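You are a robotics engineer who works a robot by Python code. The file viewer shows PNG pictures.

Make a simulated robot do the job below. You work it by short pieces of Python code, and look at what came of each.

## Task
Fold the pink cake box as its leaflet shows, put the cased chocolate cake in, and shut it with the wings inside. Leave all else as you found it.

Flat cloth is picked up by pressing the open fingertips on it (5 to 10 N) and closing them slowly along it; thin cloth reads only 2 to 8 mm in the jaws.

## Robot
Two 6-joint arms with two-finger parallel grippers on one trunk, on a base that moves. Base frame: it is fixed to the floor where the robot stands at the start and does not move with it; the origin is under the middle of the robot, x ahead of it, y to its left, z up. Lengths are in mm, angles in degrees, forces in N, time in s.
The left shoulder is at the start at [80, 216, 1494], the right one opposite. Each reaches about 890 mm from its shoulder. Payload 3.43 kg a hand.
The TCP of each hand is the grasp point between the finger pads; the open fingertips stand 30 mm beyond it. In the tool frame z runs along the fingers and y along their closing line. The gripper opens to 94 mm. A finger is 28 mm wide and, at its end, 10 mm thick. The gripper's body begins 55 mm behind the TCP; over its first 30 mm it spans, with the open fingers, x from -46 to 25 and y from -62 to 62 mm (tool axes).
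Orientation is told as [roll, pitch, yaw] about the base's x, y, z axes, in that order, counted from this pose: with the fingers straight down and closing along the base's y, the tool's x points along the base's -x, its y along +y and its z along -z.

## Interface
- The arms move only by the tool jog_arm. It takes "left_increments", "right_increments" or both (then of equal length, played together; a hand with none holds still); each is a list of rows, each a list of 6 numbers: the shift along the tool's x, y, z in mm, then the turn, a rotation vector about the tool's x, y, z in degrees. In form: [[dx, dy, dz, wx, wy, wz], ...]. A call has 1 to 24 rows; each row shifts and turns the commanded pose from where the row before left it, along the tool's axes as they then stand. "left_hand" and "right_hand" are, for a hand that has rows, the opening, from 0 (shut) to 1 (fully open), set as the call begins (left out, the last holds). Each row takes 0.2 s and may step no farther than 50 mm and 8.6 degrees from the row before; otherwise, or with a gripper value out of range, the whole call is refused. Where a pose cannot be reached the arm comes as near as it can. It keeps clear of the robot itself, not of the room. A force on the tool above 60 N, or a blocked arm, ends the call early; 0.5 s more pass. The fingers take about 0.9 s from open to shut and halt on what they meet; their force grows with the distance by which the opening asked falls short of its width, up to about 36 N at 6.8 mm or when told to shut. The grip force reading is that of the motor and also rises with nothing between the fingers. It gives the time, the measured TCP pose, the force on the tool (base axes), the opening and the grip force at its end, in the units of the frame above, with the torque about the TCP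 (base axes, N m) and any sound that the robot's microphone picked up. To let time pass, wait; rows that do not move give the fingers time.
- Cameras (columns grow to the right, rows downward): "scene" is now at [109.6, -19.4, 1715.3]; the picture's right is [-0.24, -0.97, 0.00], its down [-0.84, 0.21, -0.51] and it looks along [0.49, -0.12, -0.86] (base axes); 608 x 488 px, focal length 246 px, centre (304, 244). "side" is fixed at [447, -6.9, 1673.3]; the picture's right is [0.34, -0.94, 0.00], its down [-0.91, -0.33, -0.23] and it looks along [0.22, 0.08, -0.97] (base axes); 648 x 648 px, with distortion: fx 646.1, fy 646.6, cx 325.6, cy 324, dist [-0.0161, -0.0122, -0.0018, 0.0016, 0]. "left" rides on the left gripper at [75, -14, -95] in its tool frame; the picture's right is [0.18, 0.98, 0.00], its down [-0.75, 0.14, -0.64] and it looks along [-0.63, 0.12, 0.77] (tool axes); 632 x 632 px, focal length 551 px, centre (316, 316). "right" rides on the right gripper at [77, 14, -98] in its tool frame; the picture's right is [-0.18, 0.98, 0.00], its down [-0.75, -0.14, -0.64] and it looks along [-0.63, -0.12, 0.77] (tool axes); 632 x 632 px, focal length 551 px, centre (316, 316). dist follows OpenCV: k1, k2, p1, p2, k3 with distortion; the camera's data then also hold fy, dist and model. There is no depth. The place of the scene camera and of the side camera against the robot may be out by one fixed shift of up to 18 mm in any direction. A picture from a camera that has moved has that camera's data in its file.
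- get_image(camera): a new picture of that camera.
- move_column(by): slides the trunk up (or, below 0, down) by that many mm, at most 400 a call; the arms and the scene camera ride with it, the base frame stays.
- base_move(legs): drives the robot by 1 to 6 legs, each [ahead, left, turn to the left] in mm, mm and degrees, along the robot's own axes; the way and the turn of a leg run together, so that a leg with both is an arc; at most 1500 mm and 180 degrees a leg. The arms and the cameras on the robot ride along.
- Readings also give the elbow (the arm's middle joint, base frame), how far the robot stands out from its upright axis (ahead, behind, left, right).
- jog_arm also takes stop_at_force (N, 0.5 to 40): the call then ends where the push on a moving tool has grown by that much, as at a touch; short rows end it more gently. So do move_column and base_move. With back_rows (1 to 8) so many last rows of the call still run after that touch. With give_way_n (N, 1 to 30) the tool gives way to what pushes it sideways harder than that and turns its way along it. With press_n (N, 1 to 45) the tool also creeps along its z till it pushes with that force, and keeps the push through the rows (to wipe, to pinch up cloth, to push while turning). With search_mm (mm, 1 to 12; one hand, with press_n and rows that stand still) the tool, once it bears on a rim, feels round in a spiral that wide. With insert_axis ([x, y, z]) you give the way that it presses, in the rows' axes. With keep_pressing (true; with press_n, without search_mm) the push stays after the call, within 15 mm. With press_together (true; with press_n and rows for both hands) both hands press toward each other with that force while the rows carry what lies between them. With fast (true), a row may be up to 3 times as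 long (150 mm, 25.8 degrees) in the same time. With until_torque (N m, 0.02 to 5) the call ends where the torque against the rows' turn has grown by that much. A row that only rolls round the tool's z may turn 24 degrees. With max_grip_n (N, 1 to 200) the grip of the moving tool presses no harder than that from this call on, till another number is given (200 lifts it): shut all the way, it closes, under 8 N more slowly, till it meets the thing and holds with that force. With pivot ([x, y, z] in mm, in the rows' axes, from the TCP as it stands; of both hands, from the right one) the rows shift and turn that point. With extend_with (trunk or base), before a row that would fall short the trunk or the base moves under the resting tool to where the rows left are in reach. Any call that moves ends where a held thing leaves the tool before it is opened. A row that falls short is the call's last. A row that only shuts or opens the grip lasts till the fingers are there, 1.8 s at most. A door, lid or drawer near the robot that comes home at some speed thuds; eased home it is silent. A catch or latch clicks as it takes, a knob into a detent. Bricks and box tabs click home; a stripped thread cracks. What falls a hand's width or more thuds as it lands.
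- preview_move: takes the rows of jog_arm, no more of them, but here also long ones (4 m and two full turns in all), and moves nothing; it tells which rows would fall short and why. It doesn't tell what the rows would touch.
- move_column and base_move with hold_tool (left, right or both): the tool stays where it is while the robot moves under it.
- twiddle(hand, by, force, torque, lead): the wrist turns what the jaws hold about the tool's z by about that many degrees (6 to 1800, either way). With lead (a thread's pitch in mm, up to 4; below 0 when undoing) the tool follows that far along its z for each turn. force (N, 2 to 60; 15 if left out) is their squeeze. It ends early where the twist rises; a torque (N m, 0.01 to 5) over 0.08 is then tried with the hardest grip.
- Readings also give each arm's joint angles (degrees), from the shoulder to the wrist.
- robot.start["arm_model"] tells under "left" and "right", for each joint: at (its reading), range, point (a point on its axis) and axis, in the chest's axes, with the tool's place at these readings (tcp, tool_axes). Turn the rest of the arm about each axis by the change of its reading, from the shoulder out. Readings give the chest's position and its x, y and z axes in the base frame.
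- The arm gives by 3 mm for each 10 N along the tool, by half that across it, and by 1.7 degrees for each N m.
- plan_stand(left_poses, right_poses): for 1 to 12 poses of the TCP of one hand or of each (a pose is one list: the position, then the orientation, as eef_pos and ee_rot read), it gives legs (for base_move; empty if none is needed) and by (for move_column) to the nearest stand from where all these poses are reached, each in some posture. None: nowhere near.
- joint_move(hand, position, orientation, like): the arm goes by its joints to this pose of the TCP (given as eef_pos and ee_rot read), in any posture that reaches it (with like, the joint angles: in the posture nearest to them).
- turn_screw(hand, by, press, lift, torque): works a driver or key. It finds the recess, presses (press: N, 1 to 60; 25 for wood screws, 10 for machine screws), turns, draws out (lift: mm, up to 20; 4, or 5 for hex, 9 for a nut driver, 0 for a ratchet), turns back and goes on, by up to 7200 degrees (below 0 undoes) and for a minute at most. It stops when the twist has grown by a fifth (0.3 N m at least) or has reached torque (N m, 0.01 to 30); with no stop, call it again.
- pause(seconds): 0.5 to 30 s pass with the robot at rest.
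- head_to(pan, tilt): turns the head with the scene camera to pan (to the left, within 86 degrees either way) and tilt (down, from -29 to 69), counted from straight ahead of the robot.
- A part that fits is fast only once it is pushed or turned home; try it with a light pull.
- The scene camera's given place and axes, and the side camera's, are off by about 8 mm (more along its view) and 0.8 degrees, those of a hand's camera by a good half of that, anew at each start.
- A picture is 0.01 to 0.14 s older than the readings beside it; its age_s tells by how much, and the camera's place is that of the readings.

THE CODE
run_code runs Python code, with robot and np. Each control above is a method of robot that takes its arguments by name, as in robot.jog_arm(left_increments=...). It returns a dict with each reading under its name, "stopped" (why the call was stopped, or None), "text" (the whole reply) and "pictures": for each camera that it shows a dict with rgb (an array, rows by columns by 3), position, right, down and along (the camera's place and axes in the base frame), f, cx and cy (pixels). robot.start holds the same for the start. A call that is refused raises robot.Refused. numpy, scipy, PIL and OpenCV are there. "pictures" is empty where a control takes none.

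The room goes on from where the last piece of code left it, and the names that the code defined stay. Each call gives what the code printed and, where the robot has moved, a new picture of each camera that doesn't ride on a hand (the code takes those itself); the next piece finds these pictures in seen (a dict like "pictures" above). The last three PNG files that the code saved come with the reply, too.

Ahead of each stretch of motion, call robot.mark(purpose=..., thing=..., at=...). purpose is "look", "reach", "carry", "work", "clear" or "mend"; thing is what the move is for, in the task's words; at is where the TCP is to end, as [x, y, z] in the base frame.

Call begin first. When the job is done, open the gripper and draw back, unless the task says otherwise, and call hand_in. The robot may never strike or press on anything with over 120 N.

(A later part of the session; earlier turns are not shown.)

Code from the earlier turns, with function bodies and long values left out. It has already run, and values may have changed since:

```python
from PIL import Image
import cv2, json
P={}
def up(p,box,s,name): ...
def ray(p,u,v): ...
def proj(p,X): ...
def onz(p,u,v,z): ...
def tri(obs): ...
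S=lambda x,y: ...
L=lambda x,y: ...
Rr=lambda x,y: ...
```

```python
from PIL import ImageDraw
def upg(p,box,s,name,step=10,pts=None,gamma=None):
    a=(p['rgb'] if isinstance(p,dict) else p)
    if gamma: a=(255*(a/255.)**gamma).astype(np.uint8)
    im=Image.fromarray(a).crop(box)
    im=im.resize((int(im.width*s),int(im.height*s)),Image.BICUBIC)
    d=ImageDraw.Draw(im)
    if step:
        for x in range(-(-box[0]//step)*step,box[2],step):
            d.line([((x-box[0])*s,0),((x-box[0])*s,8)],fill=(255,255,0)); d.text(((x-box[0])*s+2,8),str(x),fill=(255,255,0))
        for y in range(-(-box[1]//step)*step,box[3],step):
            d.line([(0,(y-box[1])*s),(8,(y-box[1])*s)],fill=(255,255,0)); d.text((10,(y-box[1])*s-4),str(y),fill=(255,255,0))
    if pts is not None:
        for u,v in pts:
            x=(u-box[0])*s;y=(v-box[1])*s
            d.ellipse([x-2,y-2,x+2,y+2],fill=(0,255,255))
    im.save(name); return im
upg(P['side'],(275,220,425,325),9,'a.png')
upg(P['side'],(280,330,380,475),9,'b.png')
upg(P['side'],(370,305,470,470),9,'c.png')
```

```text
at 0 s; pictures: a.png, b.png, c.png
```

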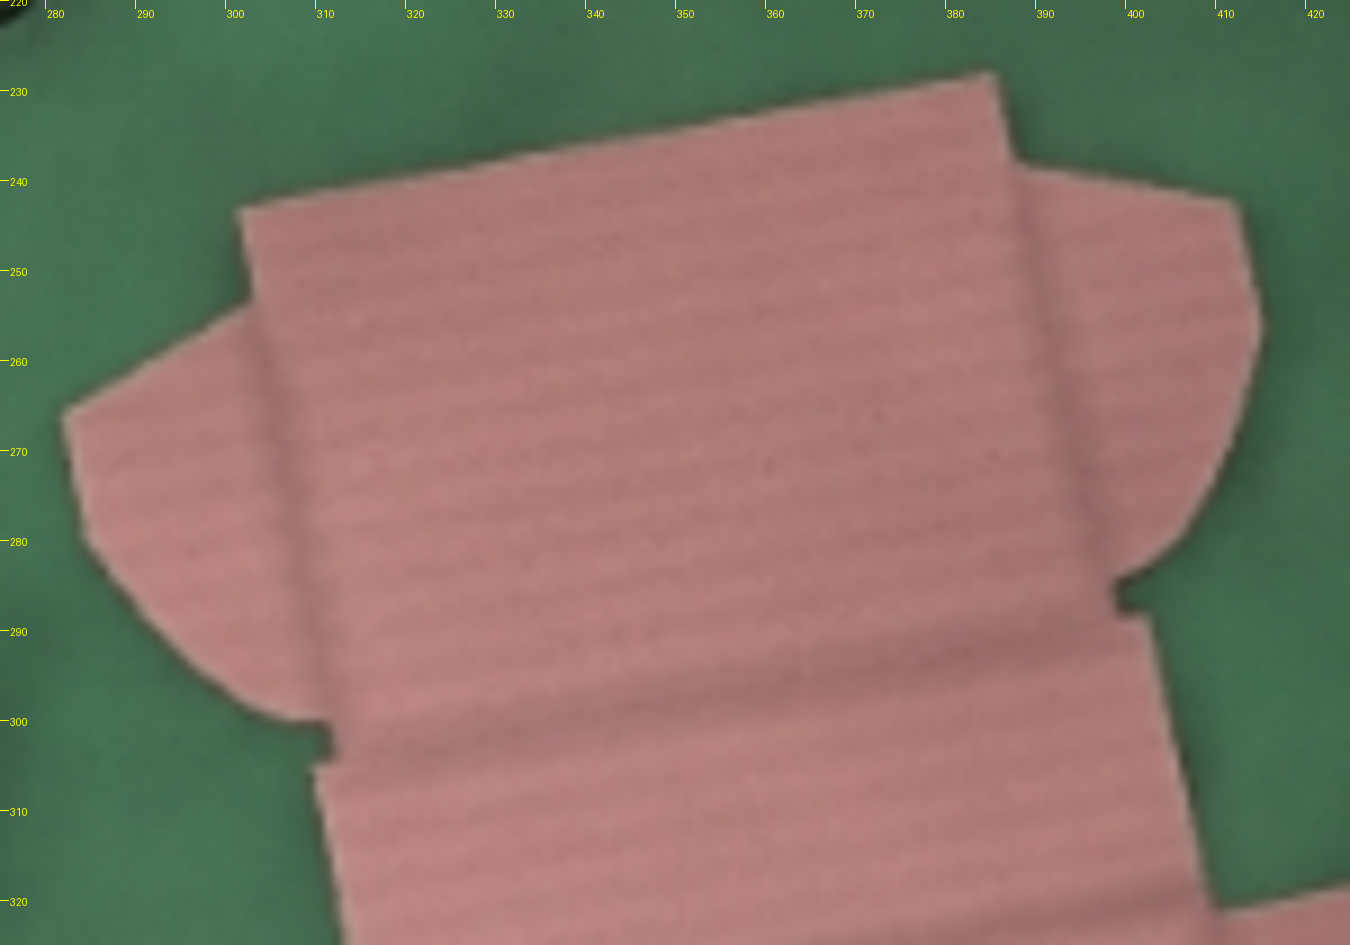

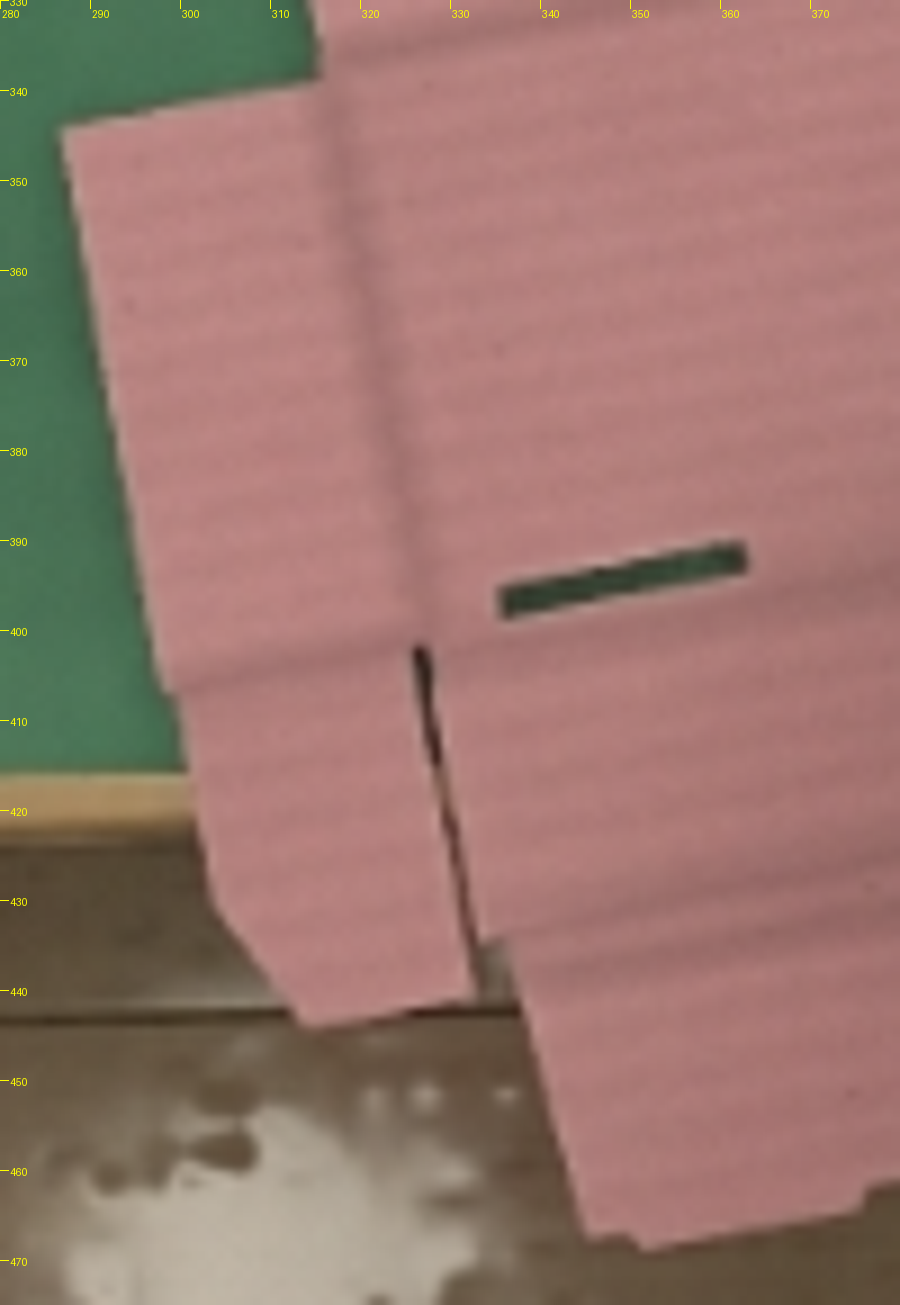

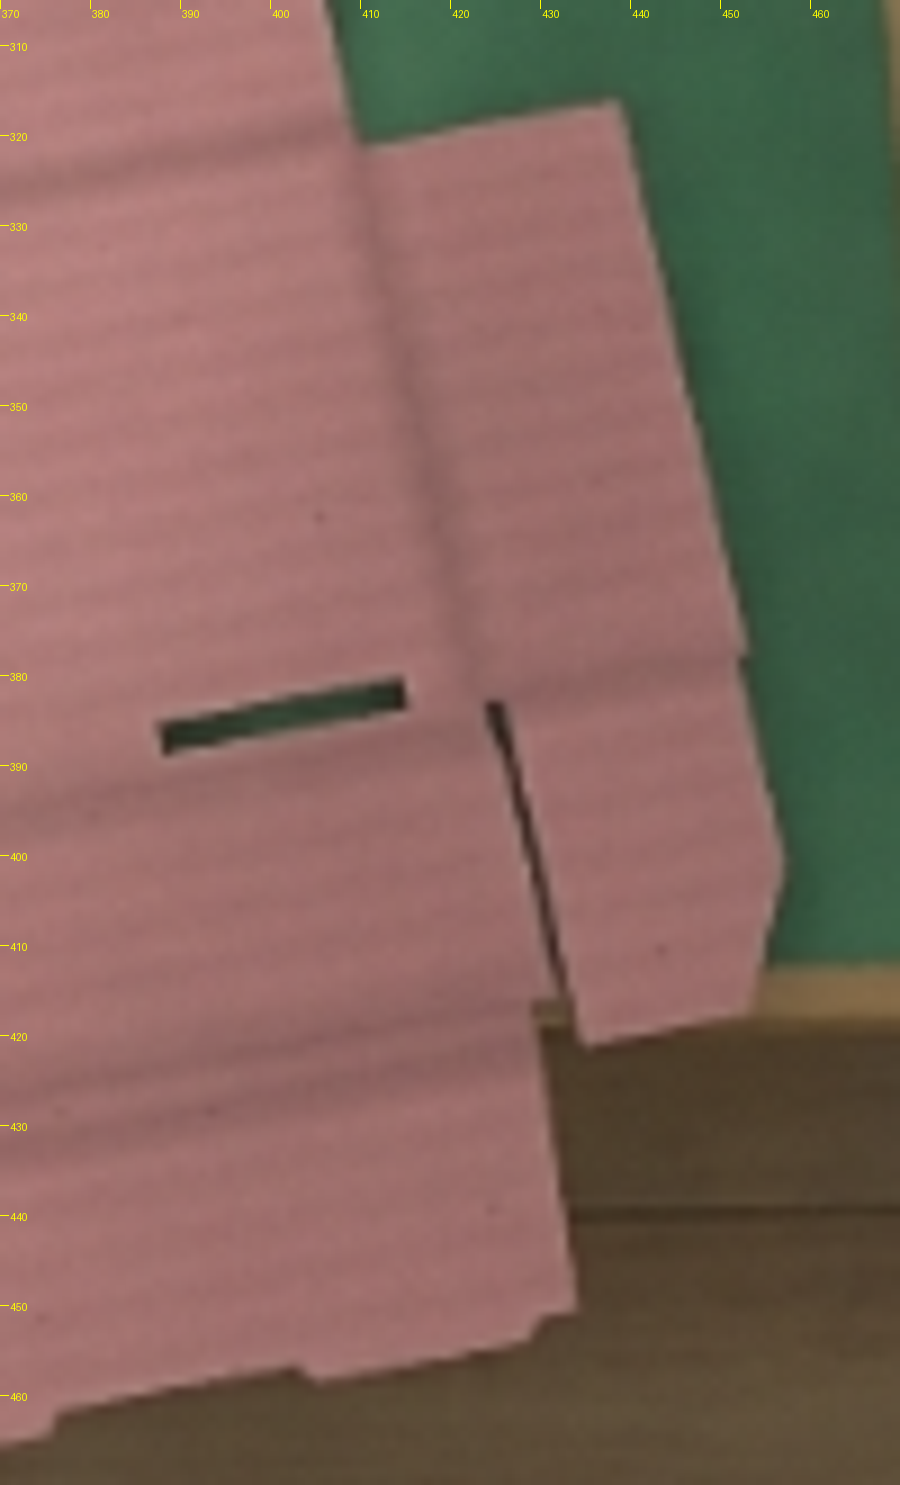

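```python
from scipy.optimize import least_squares
from scipy.spatial.transform import Rotation as Rot
obs=[]
def add(cam,off,s,d):
    for k,(x,y) in d.items(): obs.append((cam,k,off[0]+x/s,off[1]+y/s))
add('side',(275,220),9,dict(lidFL=(236,208),lidFR=(995,71),wLrf=(252,303),wRrf=(1016,163),wLt1=(61,414),wLt2=(86,541),wRt1=(1239,201),wRt2=(1265,326),wLrn=(331,720),wRrn=(1113,580),bLt=(311,766),bRt=(1148,614),sRri=(1215,913)))
add('side',(280,330),9,dict(sLro=(60,127),sLri=(322,79),sLfo=(163,694),eLc1=(213,905),eLc2=(306,1031),eLi=(477,995),fLt=(482,941),iLe=(586,1242),tL1=(642,1252),tL2=(863,1210),slL1=(497,587),slL2=(503,621),slL3=(744,540),slL4=(750,572),slitL=(420,645),topL=(508,938)))
add('side',(370,305),9,dict(sRro=(621,98),sRfo=(749,656),eRc1=(787,863),eRc2=(751,1013),eRi=(582,1047),fRt=(566,998),iRe=(579,1310),tR1=(532,1338),tR2=(315,1383),slR3=(157,722),slR4=(163,757),slR1=(403,677),slR2=(409,709),slitR=(494,701),topR=(531,1001)))
add('left',(0,0),4,dict(sLro=(329,377),sLri=(120,467),bLt=(298,735),wLrn=(303,769)))
add('right',(370,90),4,dict(iRe=(119,611),tR1=(153,566),tR2=(351,434),tL1=(862,85),iLe=(936,61),eRc2=(76,885),eRi=(211,806),eRc1=(101,995),sRfo=(197,1100),fRt=(250,828),slR2=(472,962),slR1=(485,976),slitR=(395,990),topR=(270,814)))
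add('scene',(170,190),8,dict(lidFL=(496,337),lidFR=(670,210),wRt1=(748,204),wLt1=(475,403),sLro=(584,555),sLri=(645,505),sRro=(897,311),sRri=(843,352),iLe=(887,728),eLi=(818,688),eLc2=(780,723),matFL=(253,958),disc=(377,751),h1=(438,547),h2=(283,437)))
add('side',(0,0),1,dict(matFL=(123,417.5),matFR=(476,412),blFL=(488.5,412),disc=(188.5,376.3)))
add('right',(0,0),1.5,dict(matFR=(524,502),blFL=(494,517)))
add('left',(0,0),1.5,dict(h1=(270.5,215.5),h2=(422,405.5)))
names=sorted({o[1] for o in obs}); cams=['side','scene','left','right']
def adj(p,e):
    q=dict(p); R=Rot.from_rotvec(np.radians(e[3:])).as_matrix()
    q['position']=p['position']+e[:3]
    for k in ('right','down','along'): q[k]=R@p[k]
    return q
flat=['sLri','sRri','slL1','slL2','slL3','slL4','slR1','slR2','slR3','slR4','slitL','slitR']
def res(x,sig):
    z0=x[0]; E=x[1:25].reshape(4,6); X=x[25:].reshape(-1,3)
    C={c:adj(P[c],E[i]) for i,c in enumerate(cams)}
    r=[]
    for c,k,u,v in obs: r+=list((proj(C[c],X[names.index(k)])[0]-[u,v])/0.4)
    r+=list((E/np.array([[8,8,10,.5,.5,.5]]*2+[[2.7,2.7,2.7,.3,.3,.3]]*2)).ravel())
    for i,k in enumerate(names):
        if k in flat: r.append((X[i,2]-z0)/0.2)
        elif k in('matFL','matFR','blFL'): r.append((X[i,2]-z0+2)/1)
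        elif k in('h1','h2','disc'): r.append((X[i,2]-z0-10)/20)
        else: r.append((X[i,2]-z0)/sig)
    return np.array(r)
X0=[]
for k in names:
    o=[o for o in obs if o[1]==k][0]; X0.append(onz(P[o[0]],o[2],o[3],810))
x0=np.r_[810,np.zeros(24),np.ravel(X0)]
for sig in (0.2,8):
    s=least_squares(res,x0,args=(sig,)); print('cost',s.cost,'z',s.x[0], 'sd',np.sqrt(np.linalg.inv(s.jac.T@s.jac)[0,0])); print(s.x[1:25].reshape(4,6))
    XX=dict(zip(names,s.x[25:].reshape(-1,3)))
    ey=XX['sLri']-XX['sRri']+XX['slitL']-XX['slitR']+XX['lidFL']-XX['lidFR']; ey[2]=0; ey/=np.linalg.norm(ey); ex=np.cross(ey,[0,0,1])
    O=(XX['slitL']+XX['slitR'])/2
    print('O',O,'yaw',np.degrees(np.arctan2(ex[1],ex[0])))
    for k in names: print(k,np.array([ex,ey,[0,0,1]])@(XX[k]-O),end='; ')
    print()
```

```text
cost 20.22267612063427 z 804.1833773754466 sd 3.7549619010978277
[[ 4.32  4.26  4.16  0.04 -0.11 -0.36]
 [-4.77 -2.59 -6.08 -0.01  0.32 -0.33]
 [-1.24 -0.91  4.15 -0.27 -0.2  -0.1 ]
 [ 1.29  0.72 -4.01 -0.14  0.25  0.24]]
O [582.75 -28.45 804.16] yaw 30.236632359248166
bLt [137.41  66.32   0.05]; bRt [137.26 -66.5    0.02]; blFL [ -53.84 -143.89   -1.95]; disc [ 66.07 244.83  13.45]; eLc1 [-32.35 105.54   0.02]; eLc2 [-53.01  95.28   0.03]; eLi [-52.45  69.47   0.03]; eRc1 [ -31.17 -105.82    0.07]; eRc2 [-52.77 -95.24  -0.01]; eRi [-52.39 -69.87   0.06]; fLt [-44.91  67.21   0.02]; fRt [-44.78 -67.91   0.05]; h1 [127.59 160.22  29.25]; h2 [236.6  181.15  25.15]; iLe [-90.63  60.44   0.04]; iRe [-90.52 -60.43   0.01]; lidFL [229.8   61.87   0.02]; lidFR [230.3  -61.52   0.02]; matFL [ 29.57 342.79  -2.03]; matFR [ -51.31 -128.26   -2.87]; sLfo [ -0.12 107.36   0.02]; sLri [88.77 67.3  -0.01]; sLro [ 88.13 107.21   0.06]; sRfo [  -0.03 -107.45    0.02]; sRri [ 88.29 -66.64   0.03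]; sRro [  88.55 -107.87    0.02]; slL1 [ 6.46 55.09  0.02]; slL2 [ 1.26 55.17  0.02]; slL3 [ 6.56 17.14  0.02]; slL4 [ 1.65 17.21  0.02]; slR1 [  6.63 -55.2    0.03]; slR2 [  2.22 -55.2    0.09]; slR3 [  6.74 -17.25   0.02]; slR4 [  1.37 -17.05   0.02]; slitL [ 0.01 68.11  0.02]; slitR [ -0.01 -68.11  -0.02]; tL1 [-93.64  52.44   0.02]; tL2 [-93.66  19.52   0.02]; tR1 [-93.47 -52.47  -0.02]; tR2 [-93.35 -20.01   0.03]; topL [-45.18  63.33   0.02]; topR [-44.89 -63.83   0.01]; wLrf [213.74  62.27   0.02]; wLrn [143.41  62.86  -0.03]; wLt1 [201.16  95.09   0.03]; wLt2 [179.74  94.85   0.02]; wRrf [214.41 -61.67   0.02]; wRrn [143.7  -62.29   0.02]; wRt1 [201.59 -95.23   0.02]; wRt2 [180.29 -94.77   0.02]; 
cost 15.55893756354393 z 804.0986657742234 sd 3.8503594443780402
[[ 4.16  4.9   5.19  0.03 -0.11 -0.4 ]
 [-4.17 -2.1  -5.18  0.01  0.36 -0.36]
 [-0.67 -1.22  3.77 -0.23 -0.16 -0.  ]
 [ 0.67  0.9  -3.78 -0.11  0.2   0.23]]
O [582.88 -27.98 804.08] yaw 30.209688447531043
bLt [137.28  66.7    0.91]; bRt [137.39 -66.65   0.02]; blFL [ -53.99 -144.08   -1.91]; disc [ 66.12 245.03  13.92]; eLc1 [-32.38 105.69   0.02]; eLc2 [-53.19  95.42   1.65]; eLi [-52.67  69.64   2.02]; eRc1 [ -31.8  -105.63    1.02]; eRc2 [-52.59 -95.56  -0.55]; eRi [-52.96 -69.74   0.88]; fLt [-44.97  67.31   0.02]; fRt [-45.22 -67.84   0.64]; h1 [127.2  160.38  30.3 ]; h2 [235.74 181.42  26.11]; iLe [-90.89  60.56   0.13]; iRe [-90.5  -60.61  -0.47]; lidFL [230.71  61.79  -1.51]; lidFR [231.28 -62.02  -1.8 ]; matFL [ 29.71 343.18  -2.  ]; matFR [ -51.45 -128.43   -2.84]; sLfo [ -0.12 107.49   0.02]; sLri [88.92 67.19 -0.  ]; sLro [ 87.92 107.73   1.8 ]; sRfo [  -0.11 -107.56    0.15]; sRri [ 88.36 -66.76   0.02]; sRro [  88.89 -108.32   -1.15]; slL1 [ 6.45 55.16  0.02]; slL2 [ 1.25 55.24  0.02]; slL3 [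 6.55 17.16  0.02]; slL4 [ 1.63 17.23  0.02]; slR1 [  6.65 -55.26   0.04]; slR2 [  2.23 -55.27   0.09]; slR3 [  6.71 -17.28   0.02]; slR4 [  1.34 -17.07   0.02]; slitL [ 0.   68.19  0.02]; slitR [ -0.   -68.19  -0.02]; tL1 [-93.7   52.6   -0.33]; tL2 [-93.81  19.58   0.02]; tR1 [-93.16 -52.78  -1.16]; tR2 [-93.61 -20.     0.11]; topL [-45.25  63.43   0.02]; topR [-44.8  -63.99  -0.32]; wLrf [214.02  62.27   0.02]; wLrn [143.9   62.21  -1.33]; wLt1 [200.66  95.15   2.1 ]; wLt2 [179.98  94.91   0.02]; wRrf [214.64 -61.84   0.02]; wRrn [143.84 -62.43   0.02]; wRt1 [201.63 -95.33   0.46]; wRt2 [180.47 -94.97   0.02];
at 0 s; pictures: none, as the robot has not moved
```

```python
s=least_squares(res,x0,args=(0.2,)); E0=dict(zip(cams,s.x[1:25].reshape(4,6))); XX=dict(zip(names,s.x[25:].reshape(-1,3)))
upg(P['right'],(0,190,180,450),5,'a.png',gamma=0.6,step=20)
upg(P['left'],(470,200,632,440),5,'b.png',gamma=0.6,step=20)
im1=upg(P['side'],(390,485,590,640),4,'c.png',gamma=0.7,step=20)
im2=upg(P['side'],(0,190,200,345),4,'c.png',gamma=0.7,step=20)
def cat(ims,name,vert=False):
    if vert:
        o=Image.new('RGB',(max(i.width for i in ims),sum(i.height for i in ims))); y=0
        for i in ims: o.paste(i,(0,y)); y+=i.height
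    else:
        o=Image.new('RGB',(sum(i.width for i in ims),max(i.height for i in ims))); x=0
        for i in ims: o.paste(i,(x,0)); x+=i.width
    o.save(name)
cat([im1,im2],'c.png',True)
```

```text
at 0 s; pictures: a.png, b.png, c.png
```

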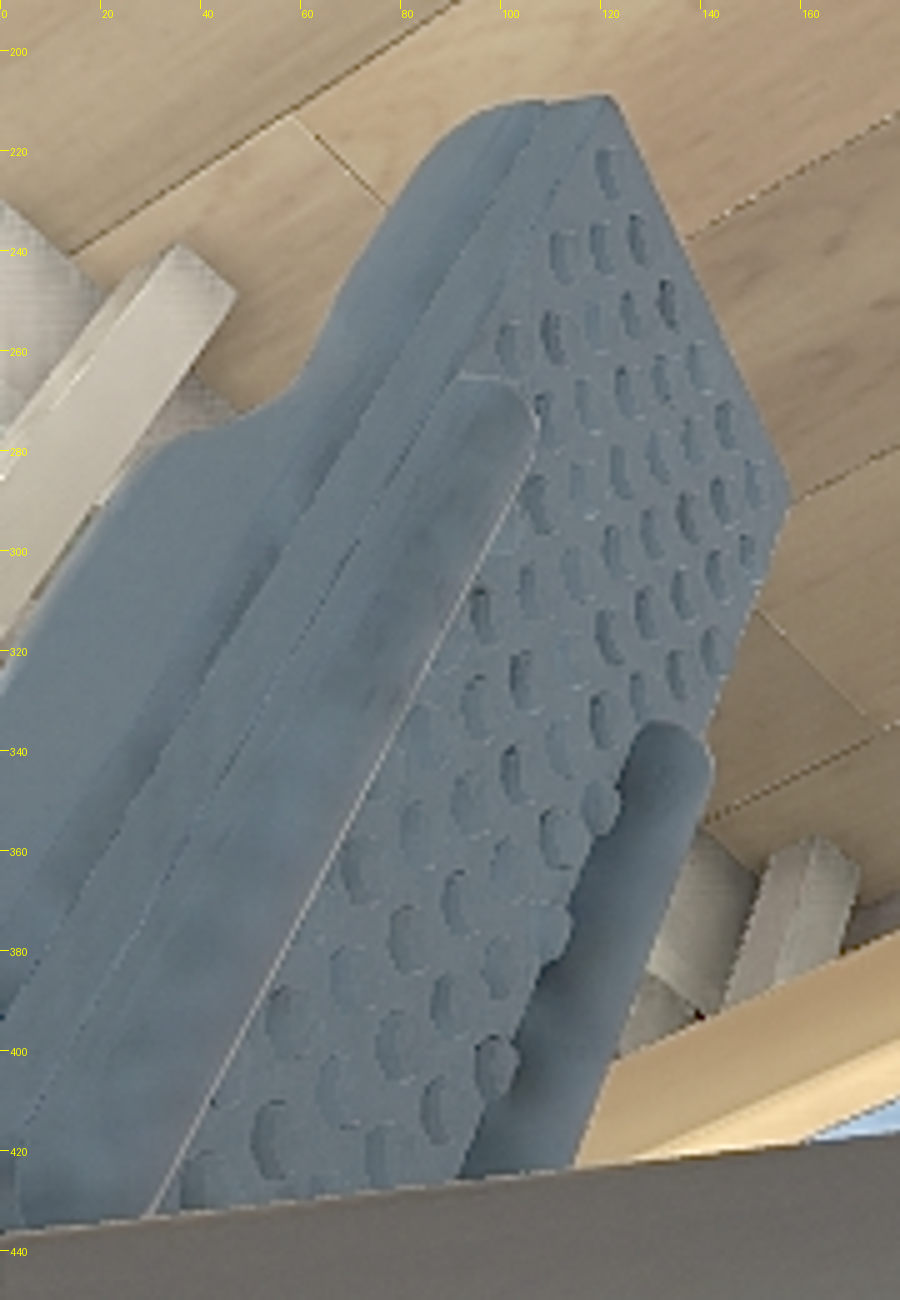

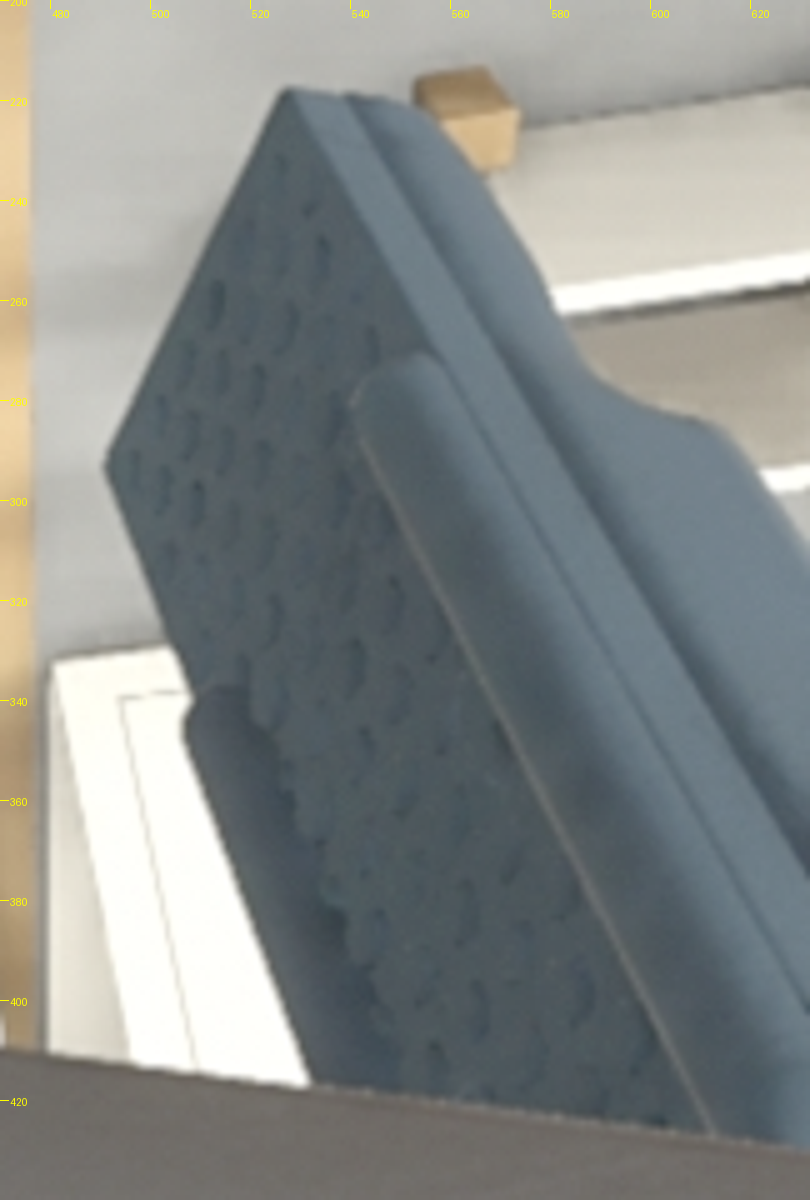

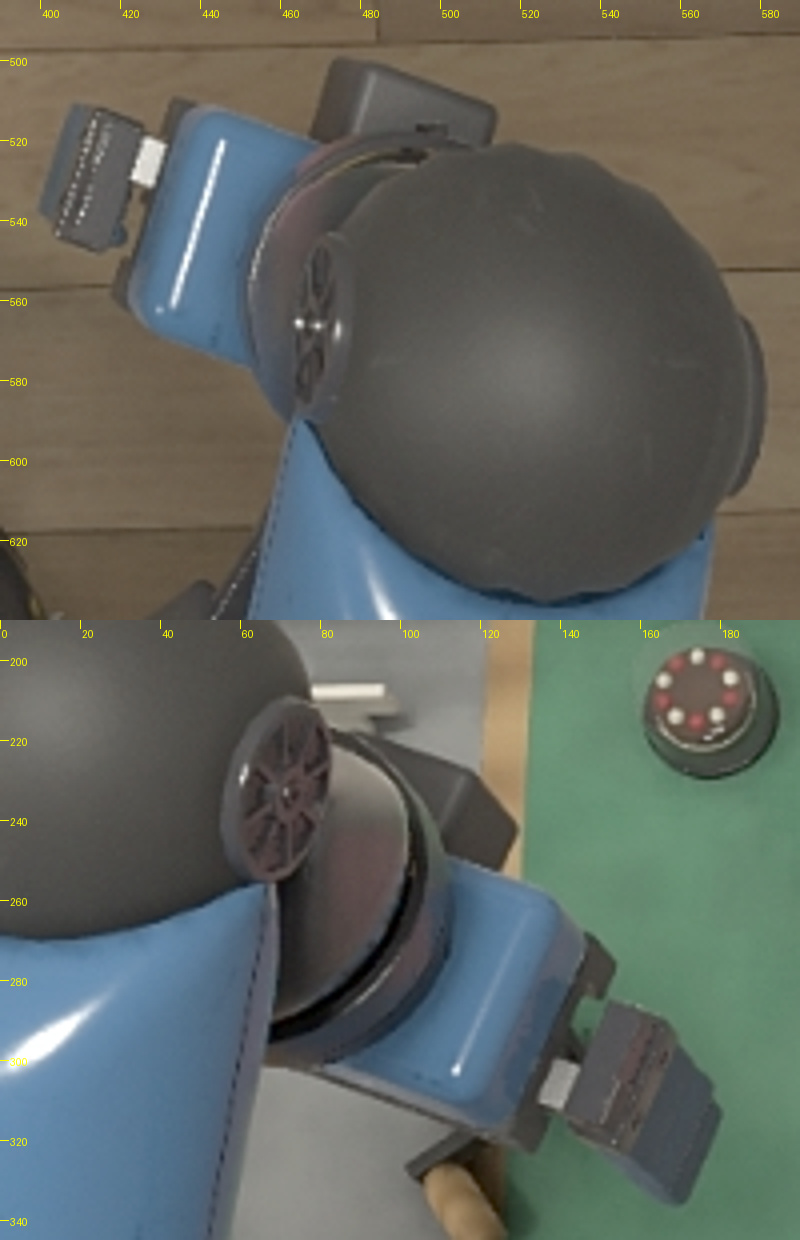

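```python
R0=np.diag([-1.,1,-1])
def Rm(rpy): return Rot.from_euler('xyz',rpy,degrees=True).as_matrix()@R0
def rpy(R): return Rot.from_matrix(R@R0.T).as_euler('xyz',degrees=True)
st=robot.start
TC={}
for h in ('left','right'):
    R=Rm(st[h+'_ee_rot']); p=np.array(st[h+'_eef_pos']); c=P[h]
    TC[h]=dict(position=R.T@(c['position']-p),right=R.T@c['right'],down=R.T@c['down'],along=R.T@c['along'],f=c['f'],cx=316,cy=316)
    print(h,TC[h])
def onpl(p,u,v,ax,val):
    o,d=ray(p,u,v); return o+d*(val-o[ax])/d[ax]
for y in (-47,-49,-50):
  print('right -y finger',y,[onpl(TC['right'],u,v,1,y) for u,v in [(122,209),(158.5,288),(108,275),(142.5,343)]])
for y in (47,49,50):
  print('right +y finger',y,[onpl(TC['right'],370+u/4,90+v/4,1,y) for u,v in [(461,235),(452,610)]])
  print('left +y finger',y,[onpl(TC['left'],u,v,1,y) for u,v in [(527.5,217.5),(491,293),(540.5,281),(507,346)]])
print('outer profile',[onpl(TC['right'],u,v,0,14) for u,v in [(122,209),(108,210),(95,213),(80,228),(59,267),(33,279),(18,294),(0,329)]])
print('outer profile',[onpl(TC['right'],370+u/4,90+v/4,0,14) for u,v in [(461,235),(520,222),(600,218),(660,265),(748,412),(866,420),(950,520),(1040,650)]])
print('outer profile L',[onpl(TC['left'],u/4,v/4,0,14) for u,v in [(735,632),(680,620),(600,618),(545,675),(485,806),(382,812),(310,915),(200,1090),(50,1305)]])
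side=adj(P['side'],E0['side']); scene=adj(P['scene'],E0['scene']); lc=adj(P['left'],E0['left'])
print('posts')
for a,b in [((536,270),(1005,35)),((538,299),(1045,80)),((540,330),(1088,128)),((543,360.5),(1130,178))]:
    print(tri([(side,*a),(scene,170+b[0]/8,190+b[1]/8)]))
upg(P['left'],(170,260,430,380),5,'a.png',step=20)
upg(P['side'],(150,175,300,360),6,'b.png',step=20)
upg(P['scene'],(0,130,460,420),3,'c.png',step=20)
```

```text
left {'position': array([ 73.82, -13.64, -94.18]), 'right': array([ 0.18,  0.98, -0.  ]), 'down': array([-0.75,  0.14, -0.64]), 'along': array([-0.63,  0.12,  0.77]), 'f': 551.3, 'cx': 316, 'cy': 316}
right {'position': array([ 76.83,  16.57, -98.4 ]), 'right': array([-0.18,  0.98,  0.  ]), 'down': array([-0.75, -0.14, -0.64]), 'along': array([-0.63, -0.12,  0.77]), 'f': 551.3, 'cx': 316, 'cy': 316}
right -y finger -47 [array([ 15.33, -47.  ,  31.36]), array([-11.26, -47.  ,  31.35]), array([  9.32, -47.  ,   9.81]), array([-12.88, -47.  ,   9.24])]
right -y finger -49 [array([ 13.4 , -49.  ,  35.44]), array([-14.03, -49.  ,  35.43]), array([  7.19, -49.  ,  13.21]), array([-15.7 , -49.  ,  12.63])]
right -y finger -50 [array([ 12.43, -50.  ,  37.48]), array([-15.42, -50.  ,  37.48]), array([  6.13, -50.  ,  14.91]), array([-17.11, -50.  ,  14.32])]
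right +y finger 47 [array([15.15, 47.  , 30.51]), array([-12.88,  47.  ,  31.74])]
left +y finger 47 [array([18.91, 47.  , 19.29]), array([-3.52, 47.  , 19.06]), array([13.32, 47.  ,  1.77]), array([-5.3 , 47.  ,  0.86])]
right +y finger 49 [array([11.1 , 49.  , 38.98]), array([-18.78,  49.  ,  40.29])]
left +y finger 49 [array([17.1 , 49.  , 23.03]), array([-6.07, 49.  , 22.79]), array([11.32, 49.  ,  4.93]), array([-7.91, 49.  ,  4.  ])]
right +y finger 50 [array([ 9.07, 50.  , 43.22]), array([-21.73,  50.  ,  44.57])]
left +y finger 50 [array([16.19, 50.  , 24.9 ]), array([-7.34, 50.  , 24.66]), array([10.32, 50.  ,  6.52]), array([-9.22, 50.  ,  5.56])]
outer profile [array([ 14.  , -48.38,  34.16]), array([ 14.  , -52.67,  35.02]), array([ 14.  , -56.29,  34.56]), array([ 14.  , -58.11,  27.27]), array([ 14.  , -57.09,   9.2 ]), array([ 14.  , -62.27,   5.68]), array([ 14.  , -63.65,   0.28]), array([ 14.  , -62.21, -11.99])]
outer profile [array([14.  , 47.57, 32.92]), array([14.  , 51.24, 33.32]), array([14.  , 55.7 , 31.99]), array([14.  , 57.09, 24.59]), array([14.  , 56.26,  6.65]), array([14.  , 61.26,  4.03]), array([14.  , 61.46, -6.08]), array([ 14.  ,  60.96, -17.12])]
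outer profile L [array([ 14.  , -34.16,  29.86]), array([ 14.  , -37.43,  30.2 ]), array([ 14.  , -41.73,  28.69]), array([ 14.  , -42.91,  20.63]), array([ 14.  , -42.26,   5.8 ]), array([ 14.  , -46.67,   3.69]), array([ 14.  , -46.96,  -6.16]), array([ 14.  , -46.93, -19.97]), array([ 14.  , -47.37, -33.54])]
posts
(array([ 757.31, -153.28,  959.85]), [array([-0.7, -0.1]), array([ 0.2, -0.1])])
(array([ 724.26, -165.27,  959.76]), [array([-0.3, -0. ]), array([ 0.1, -0. ])])
(array([ 689.4 , -177.58,  960.45]), [array([0.3, 0.1]), array([-0.1,  0. ])])
(array([ 656.97, -190.3 ,  958.29]), [array([0., 0.]), array([-0.,  0.])])
at 0 s; pictures: a.png, b.png, c.png
```

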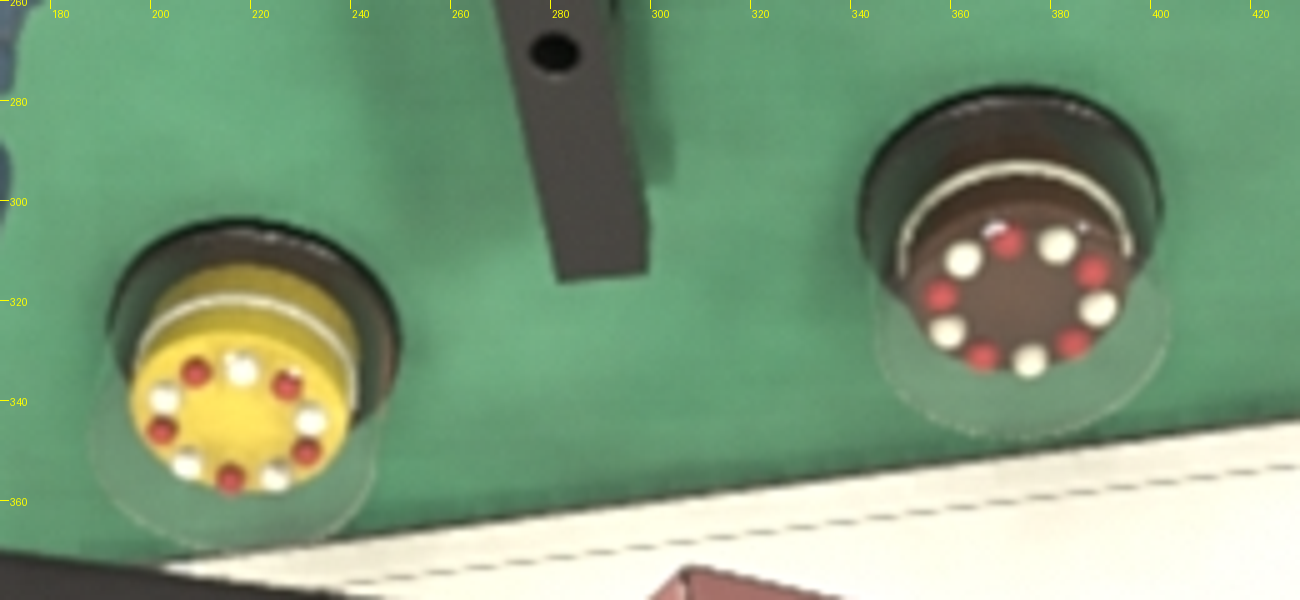

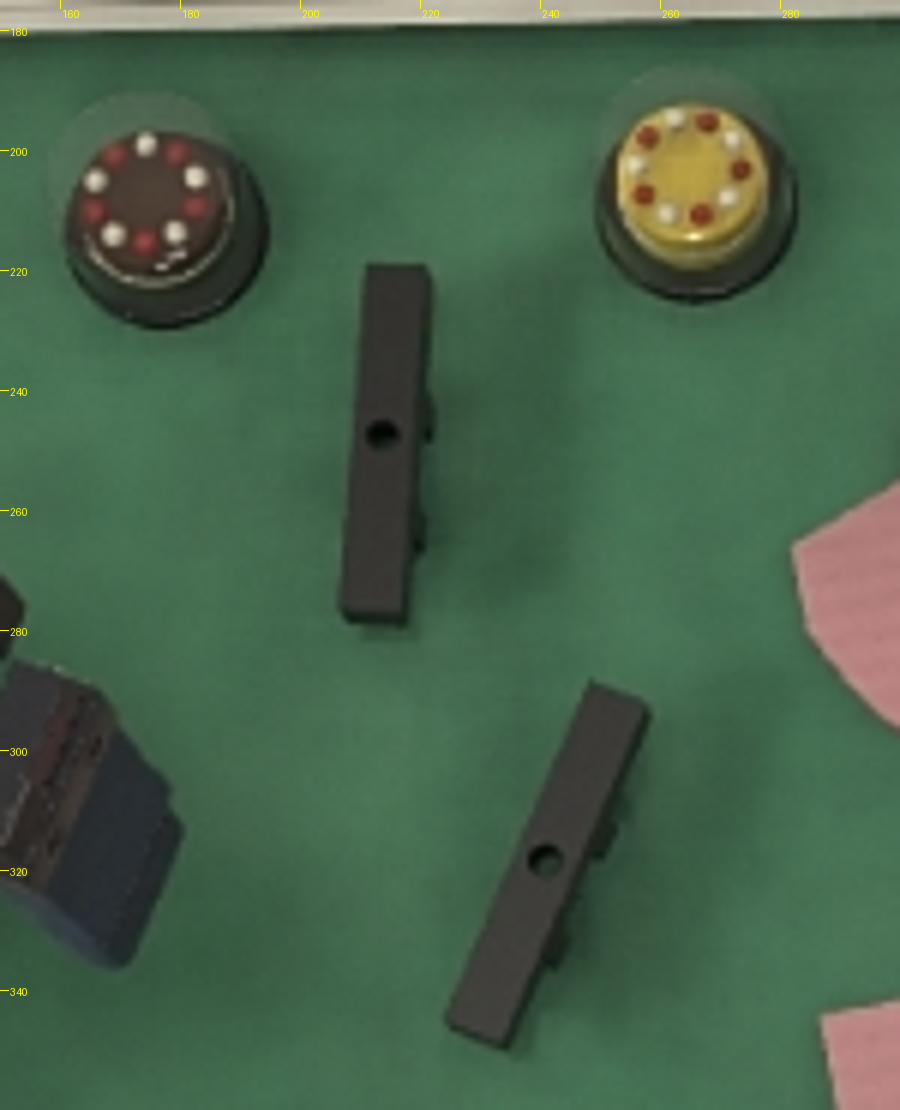

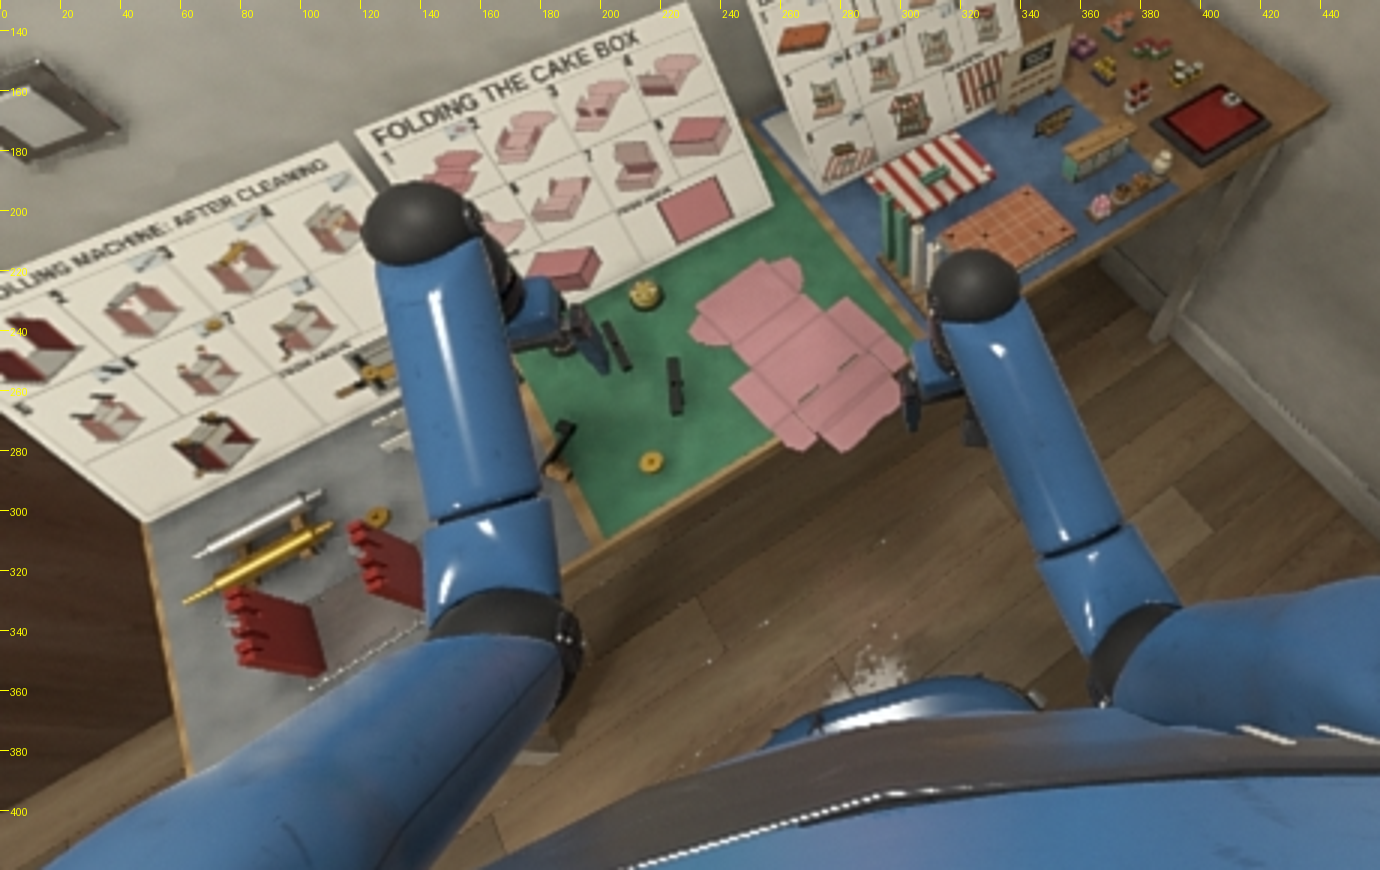

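```python
ims=[upg(P['left'],(130,140,200,280),8,'a.png',gamma=0.6),upg(P['left'],(480,200,550,340),8,'a.png',gamma=0.6)]
cat(ims,'a.png')
ims=[upg(P['right'],(100,195,170,335),8,'b.png',gamma=0.6),upg(P['right'],(470,135,540,275),8,'b.png',gamma=0.6)]
cat(ims,'b.png')
```

```text
at 0 s; pictures: a.png, b.png
```

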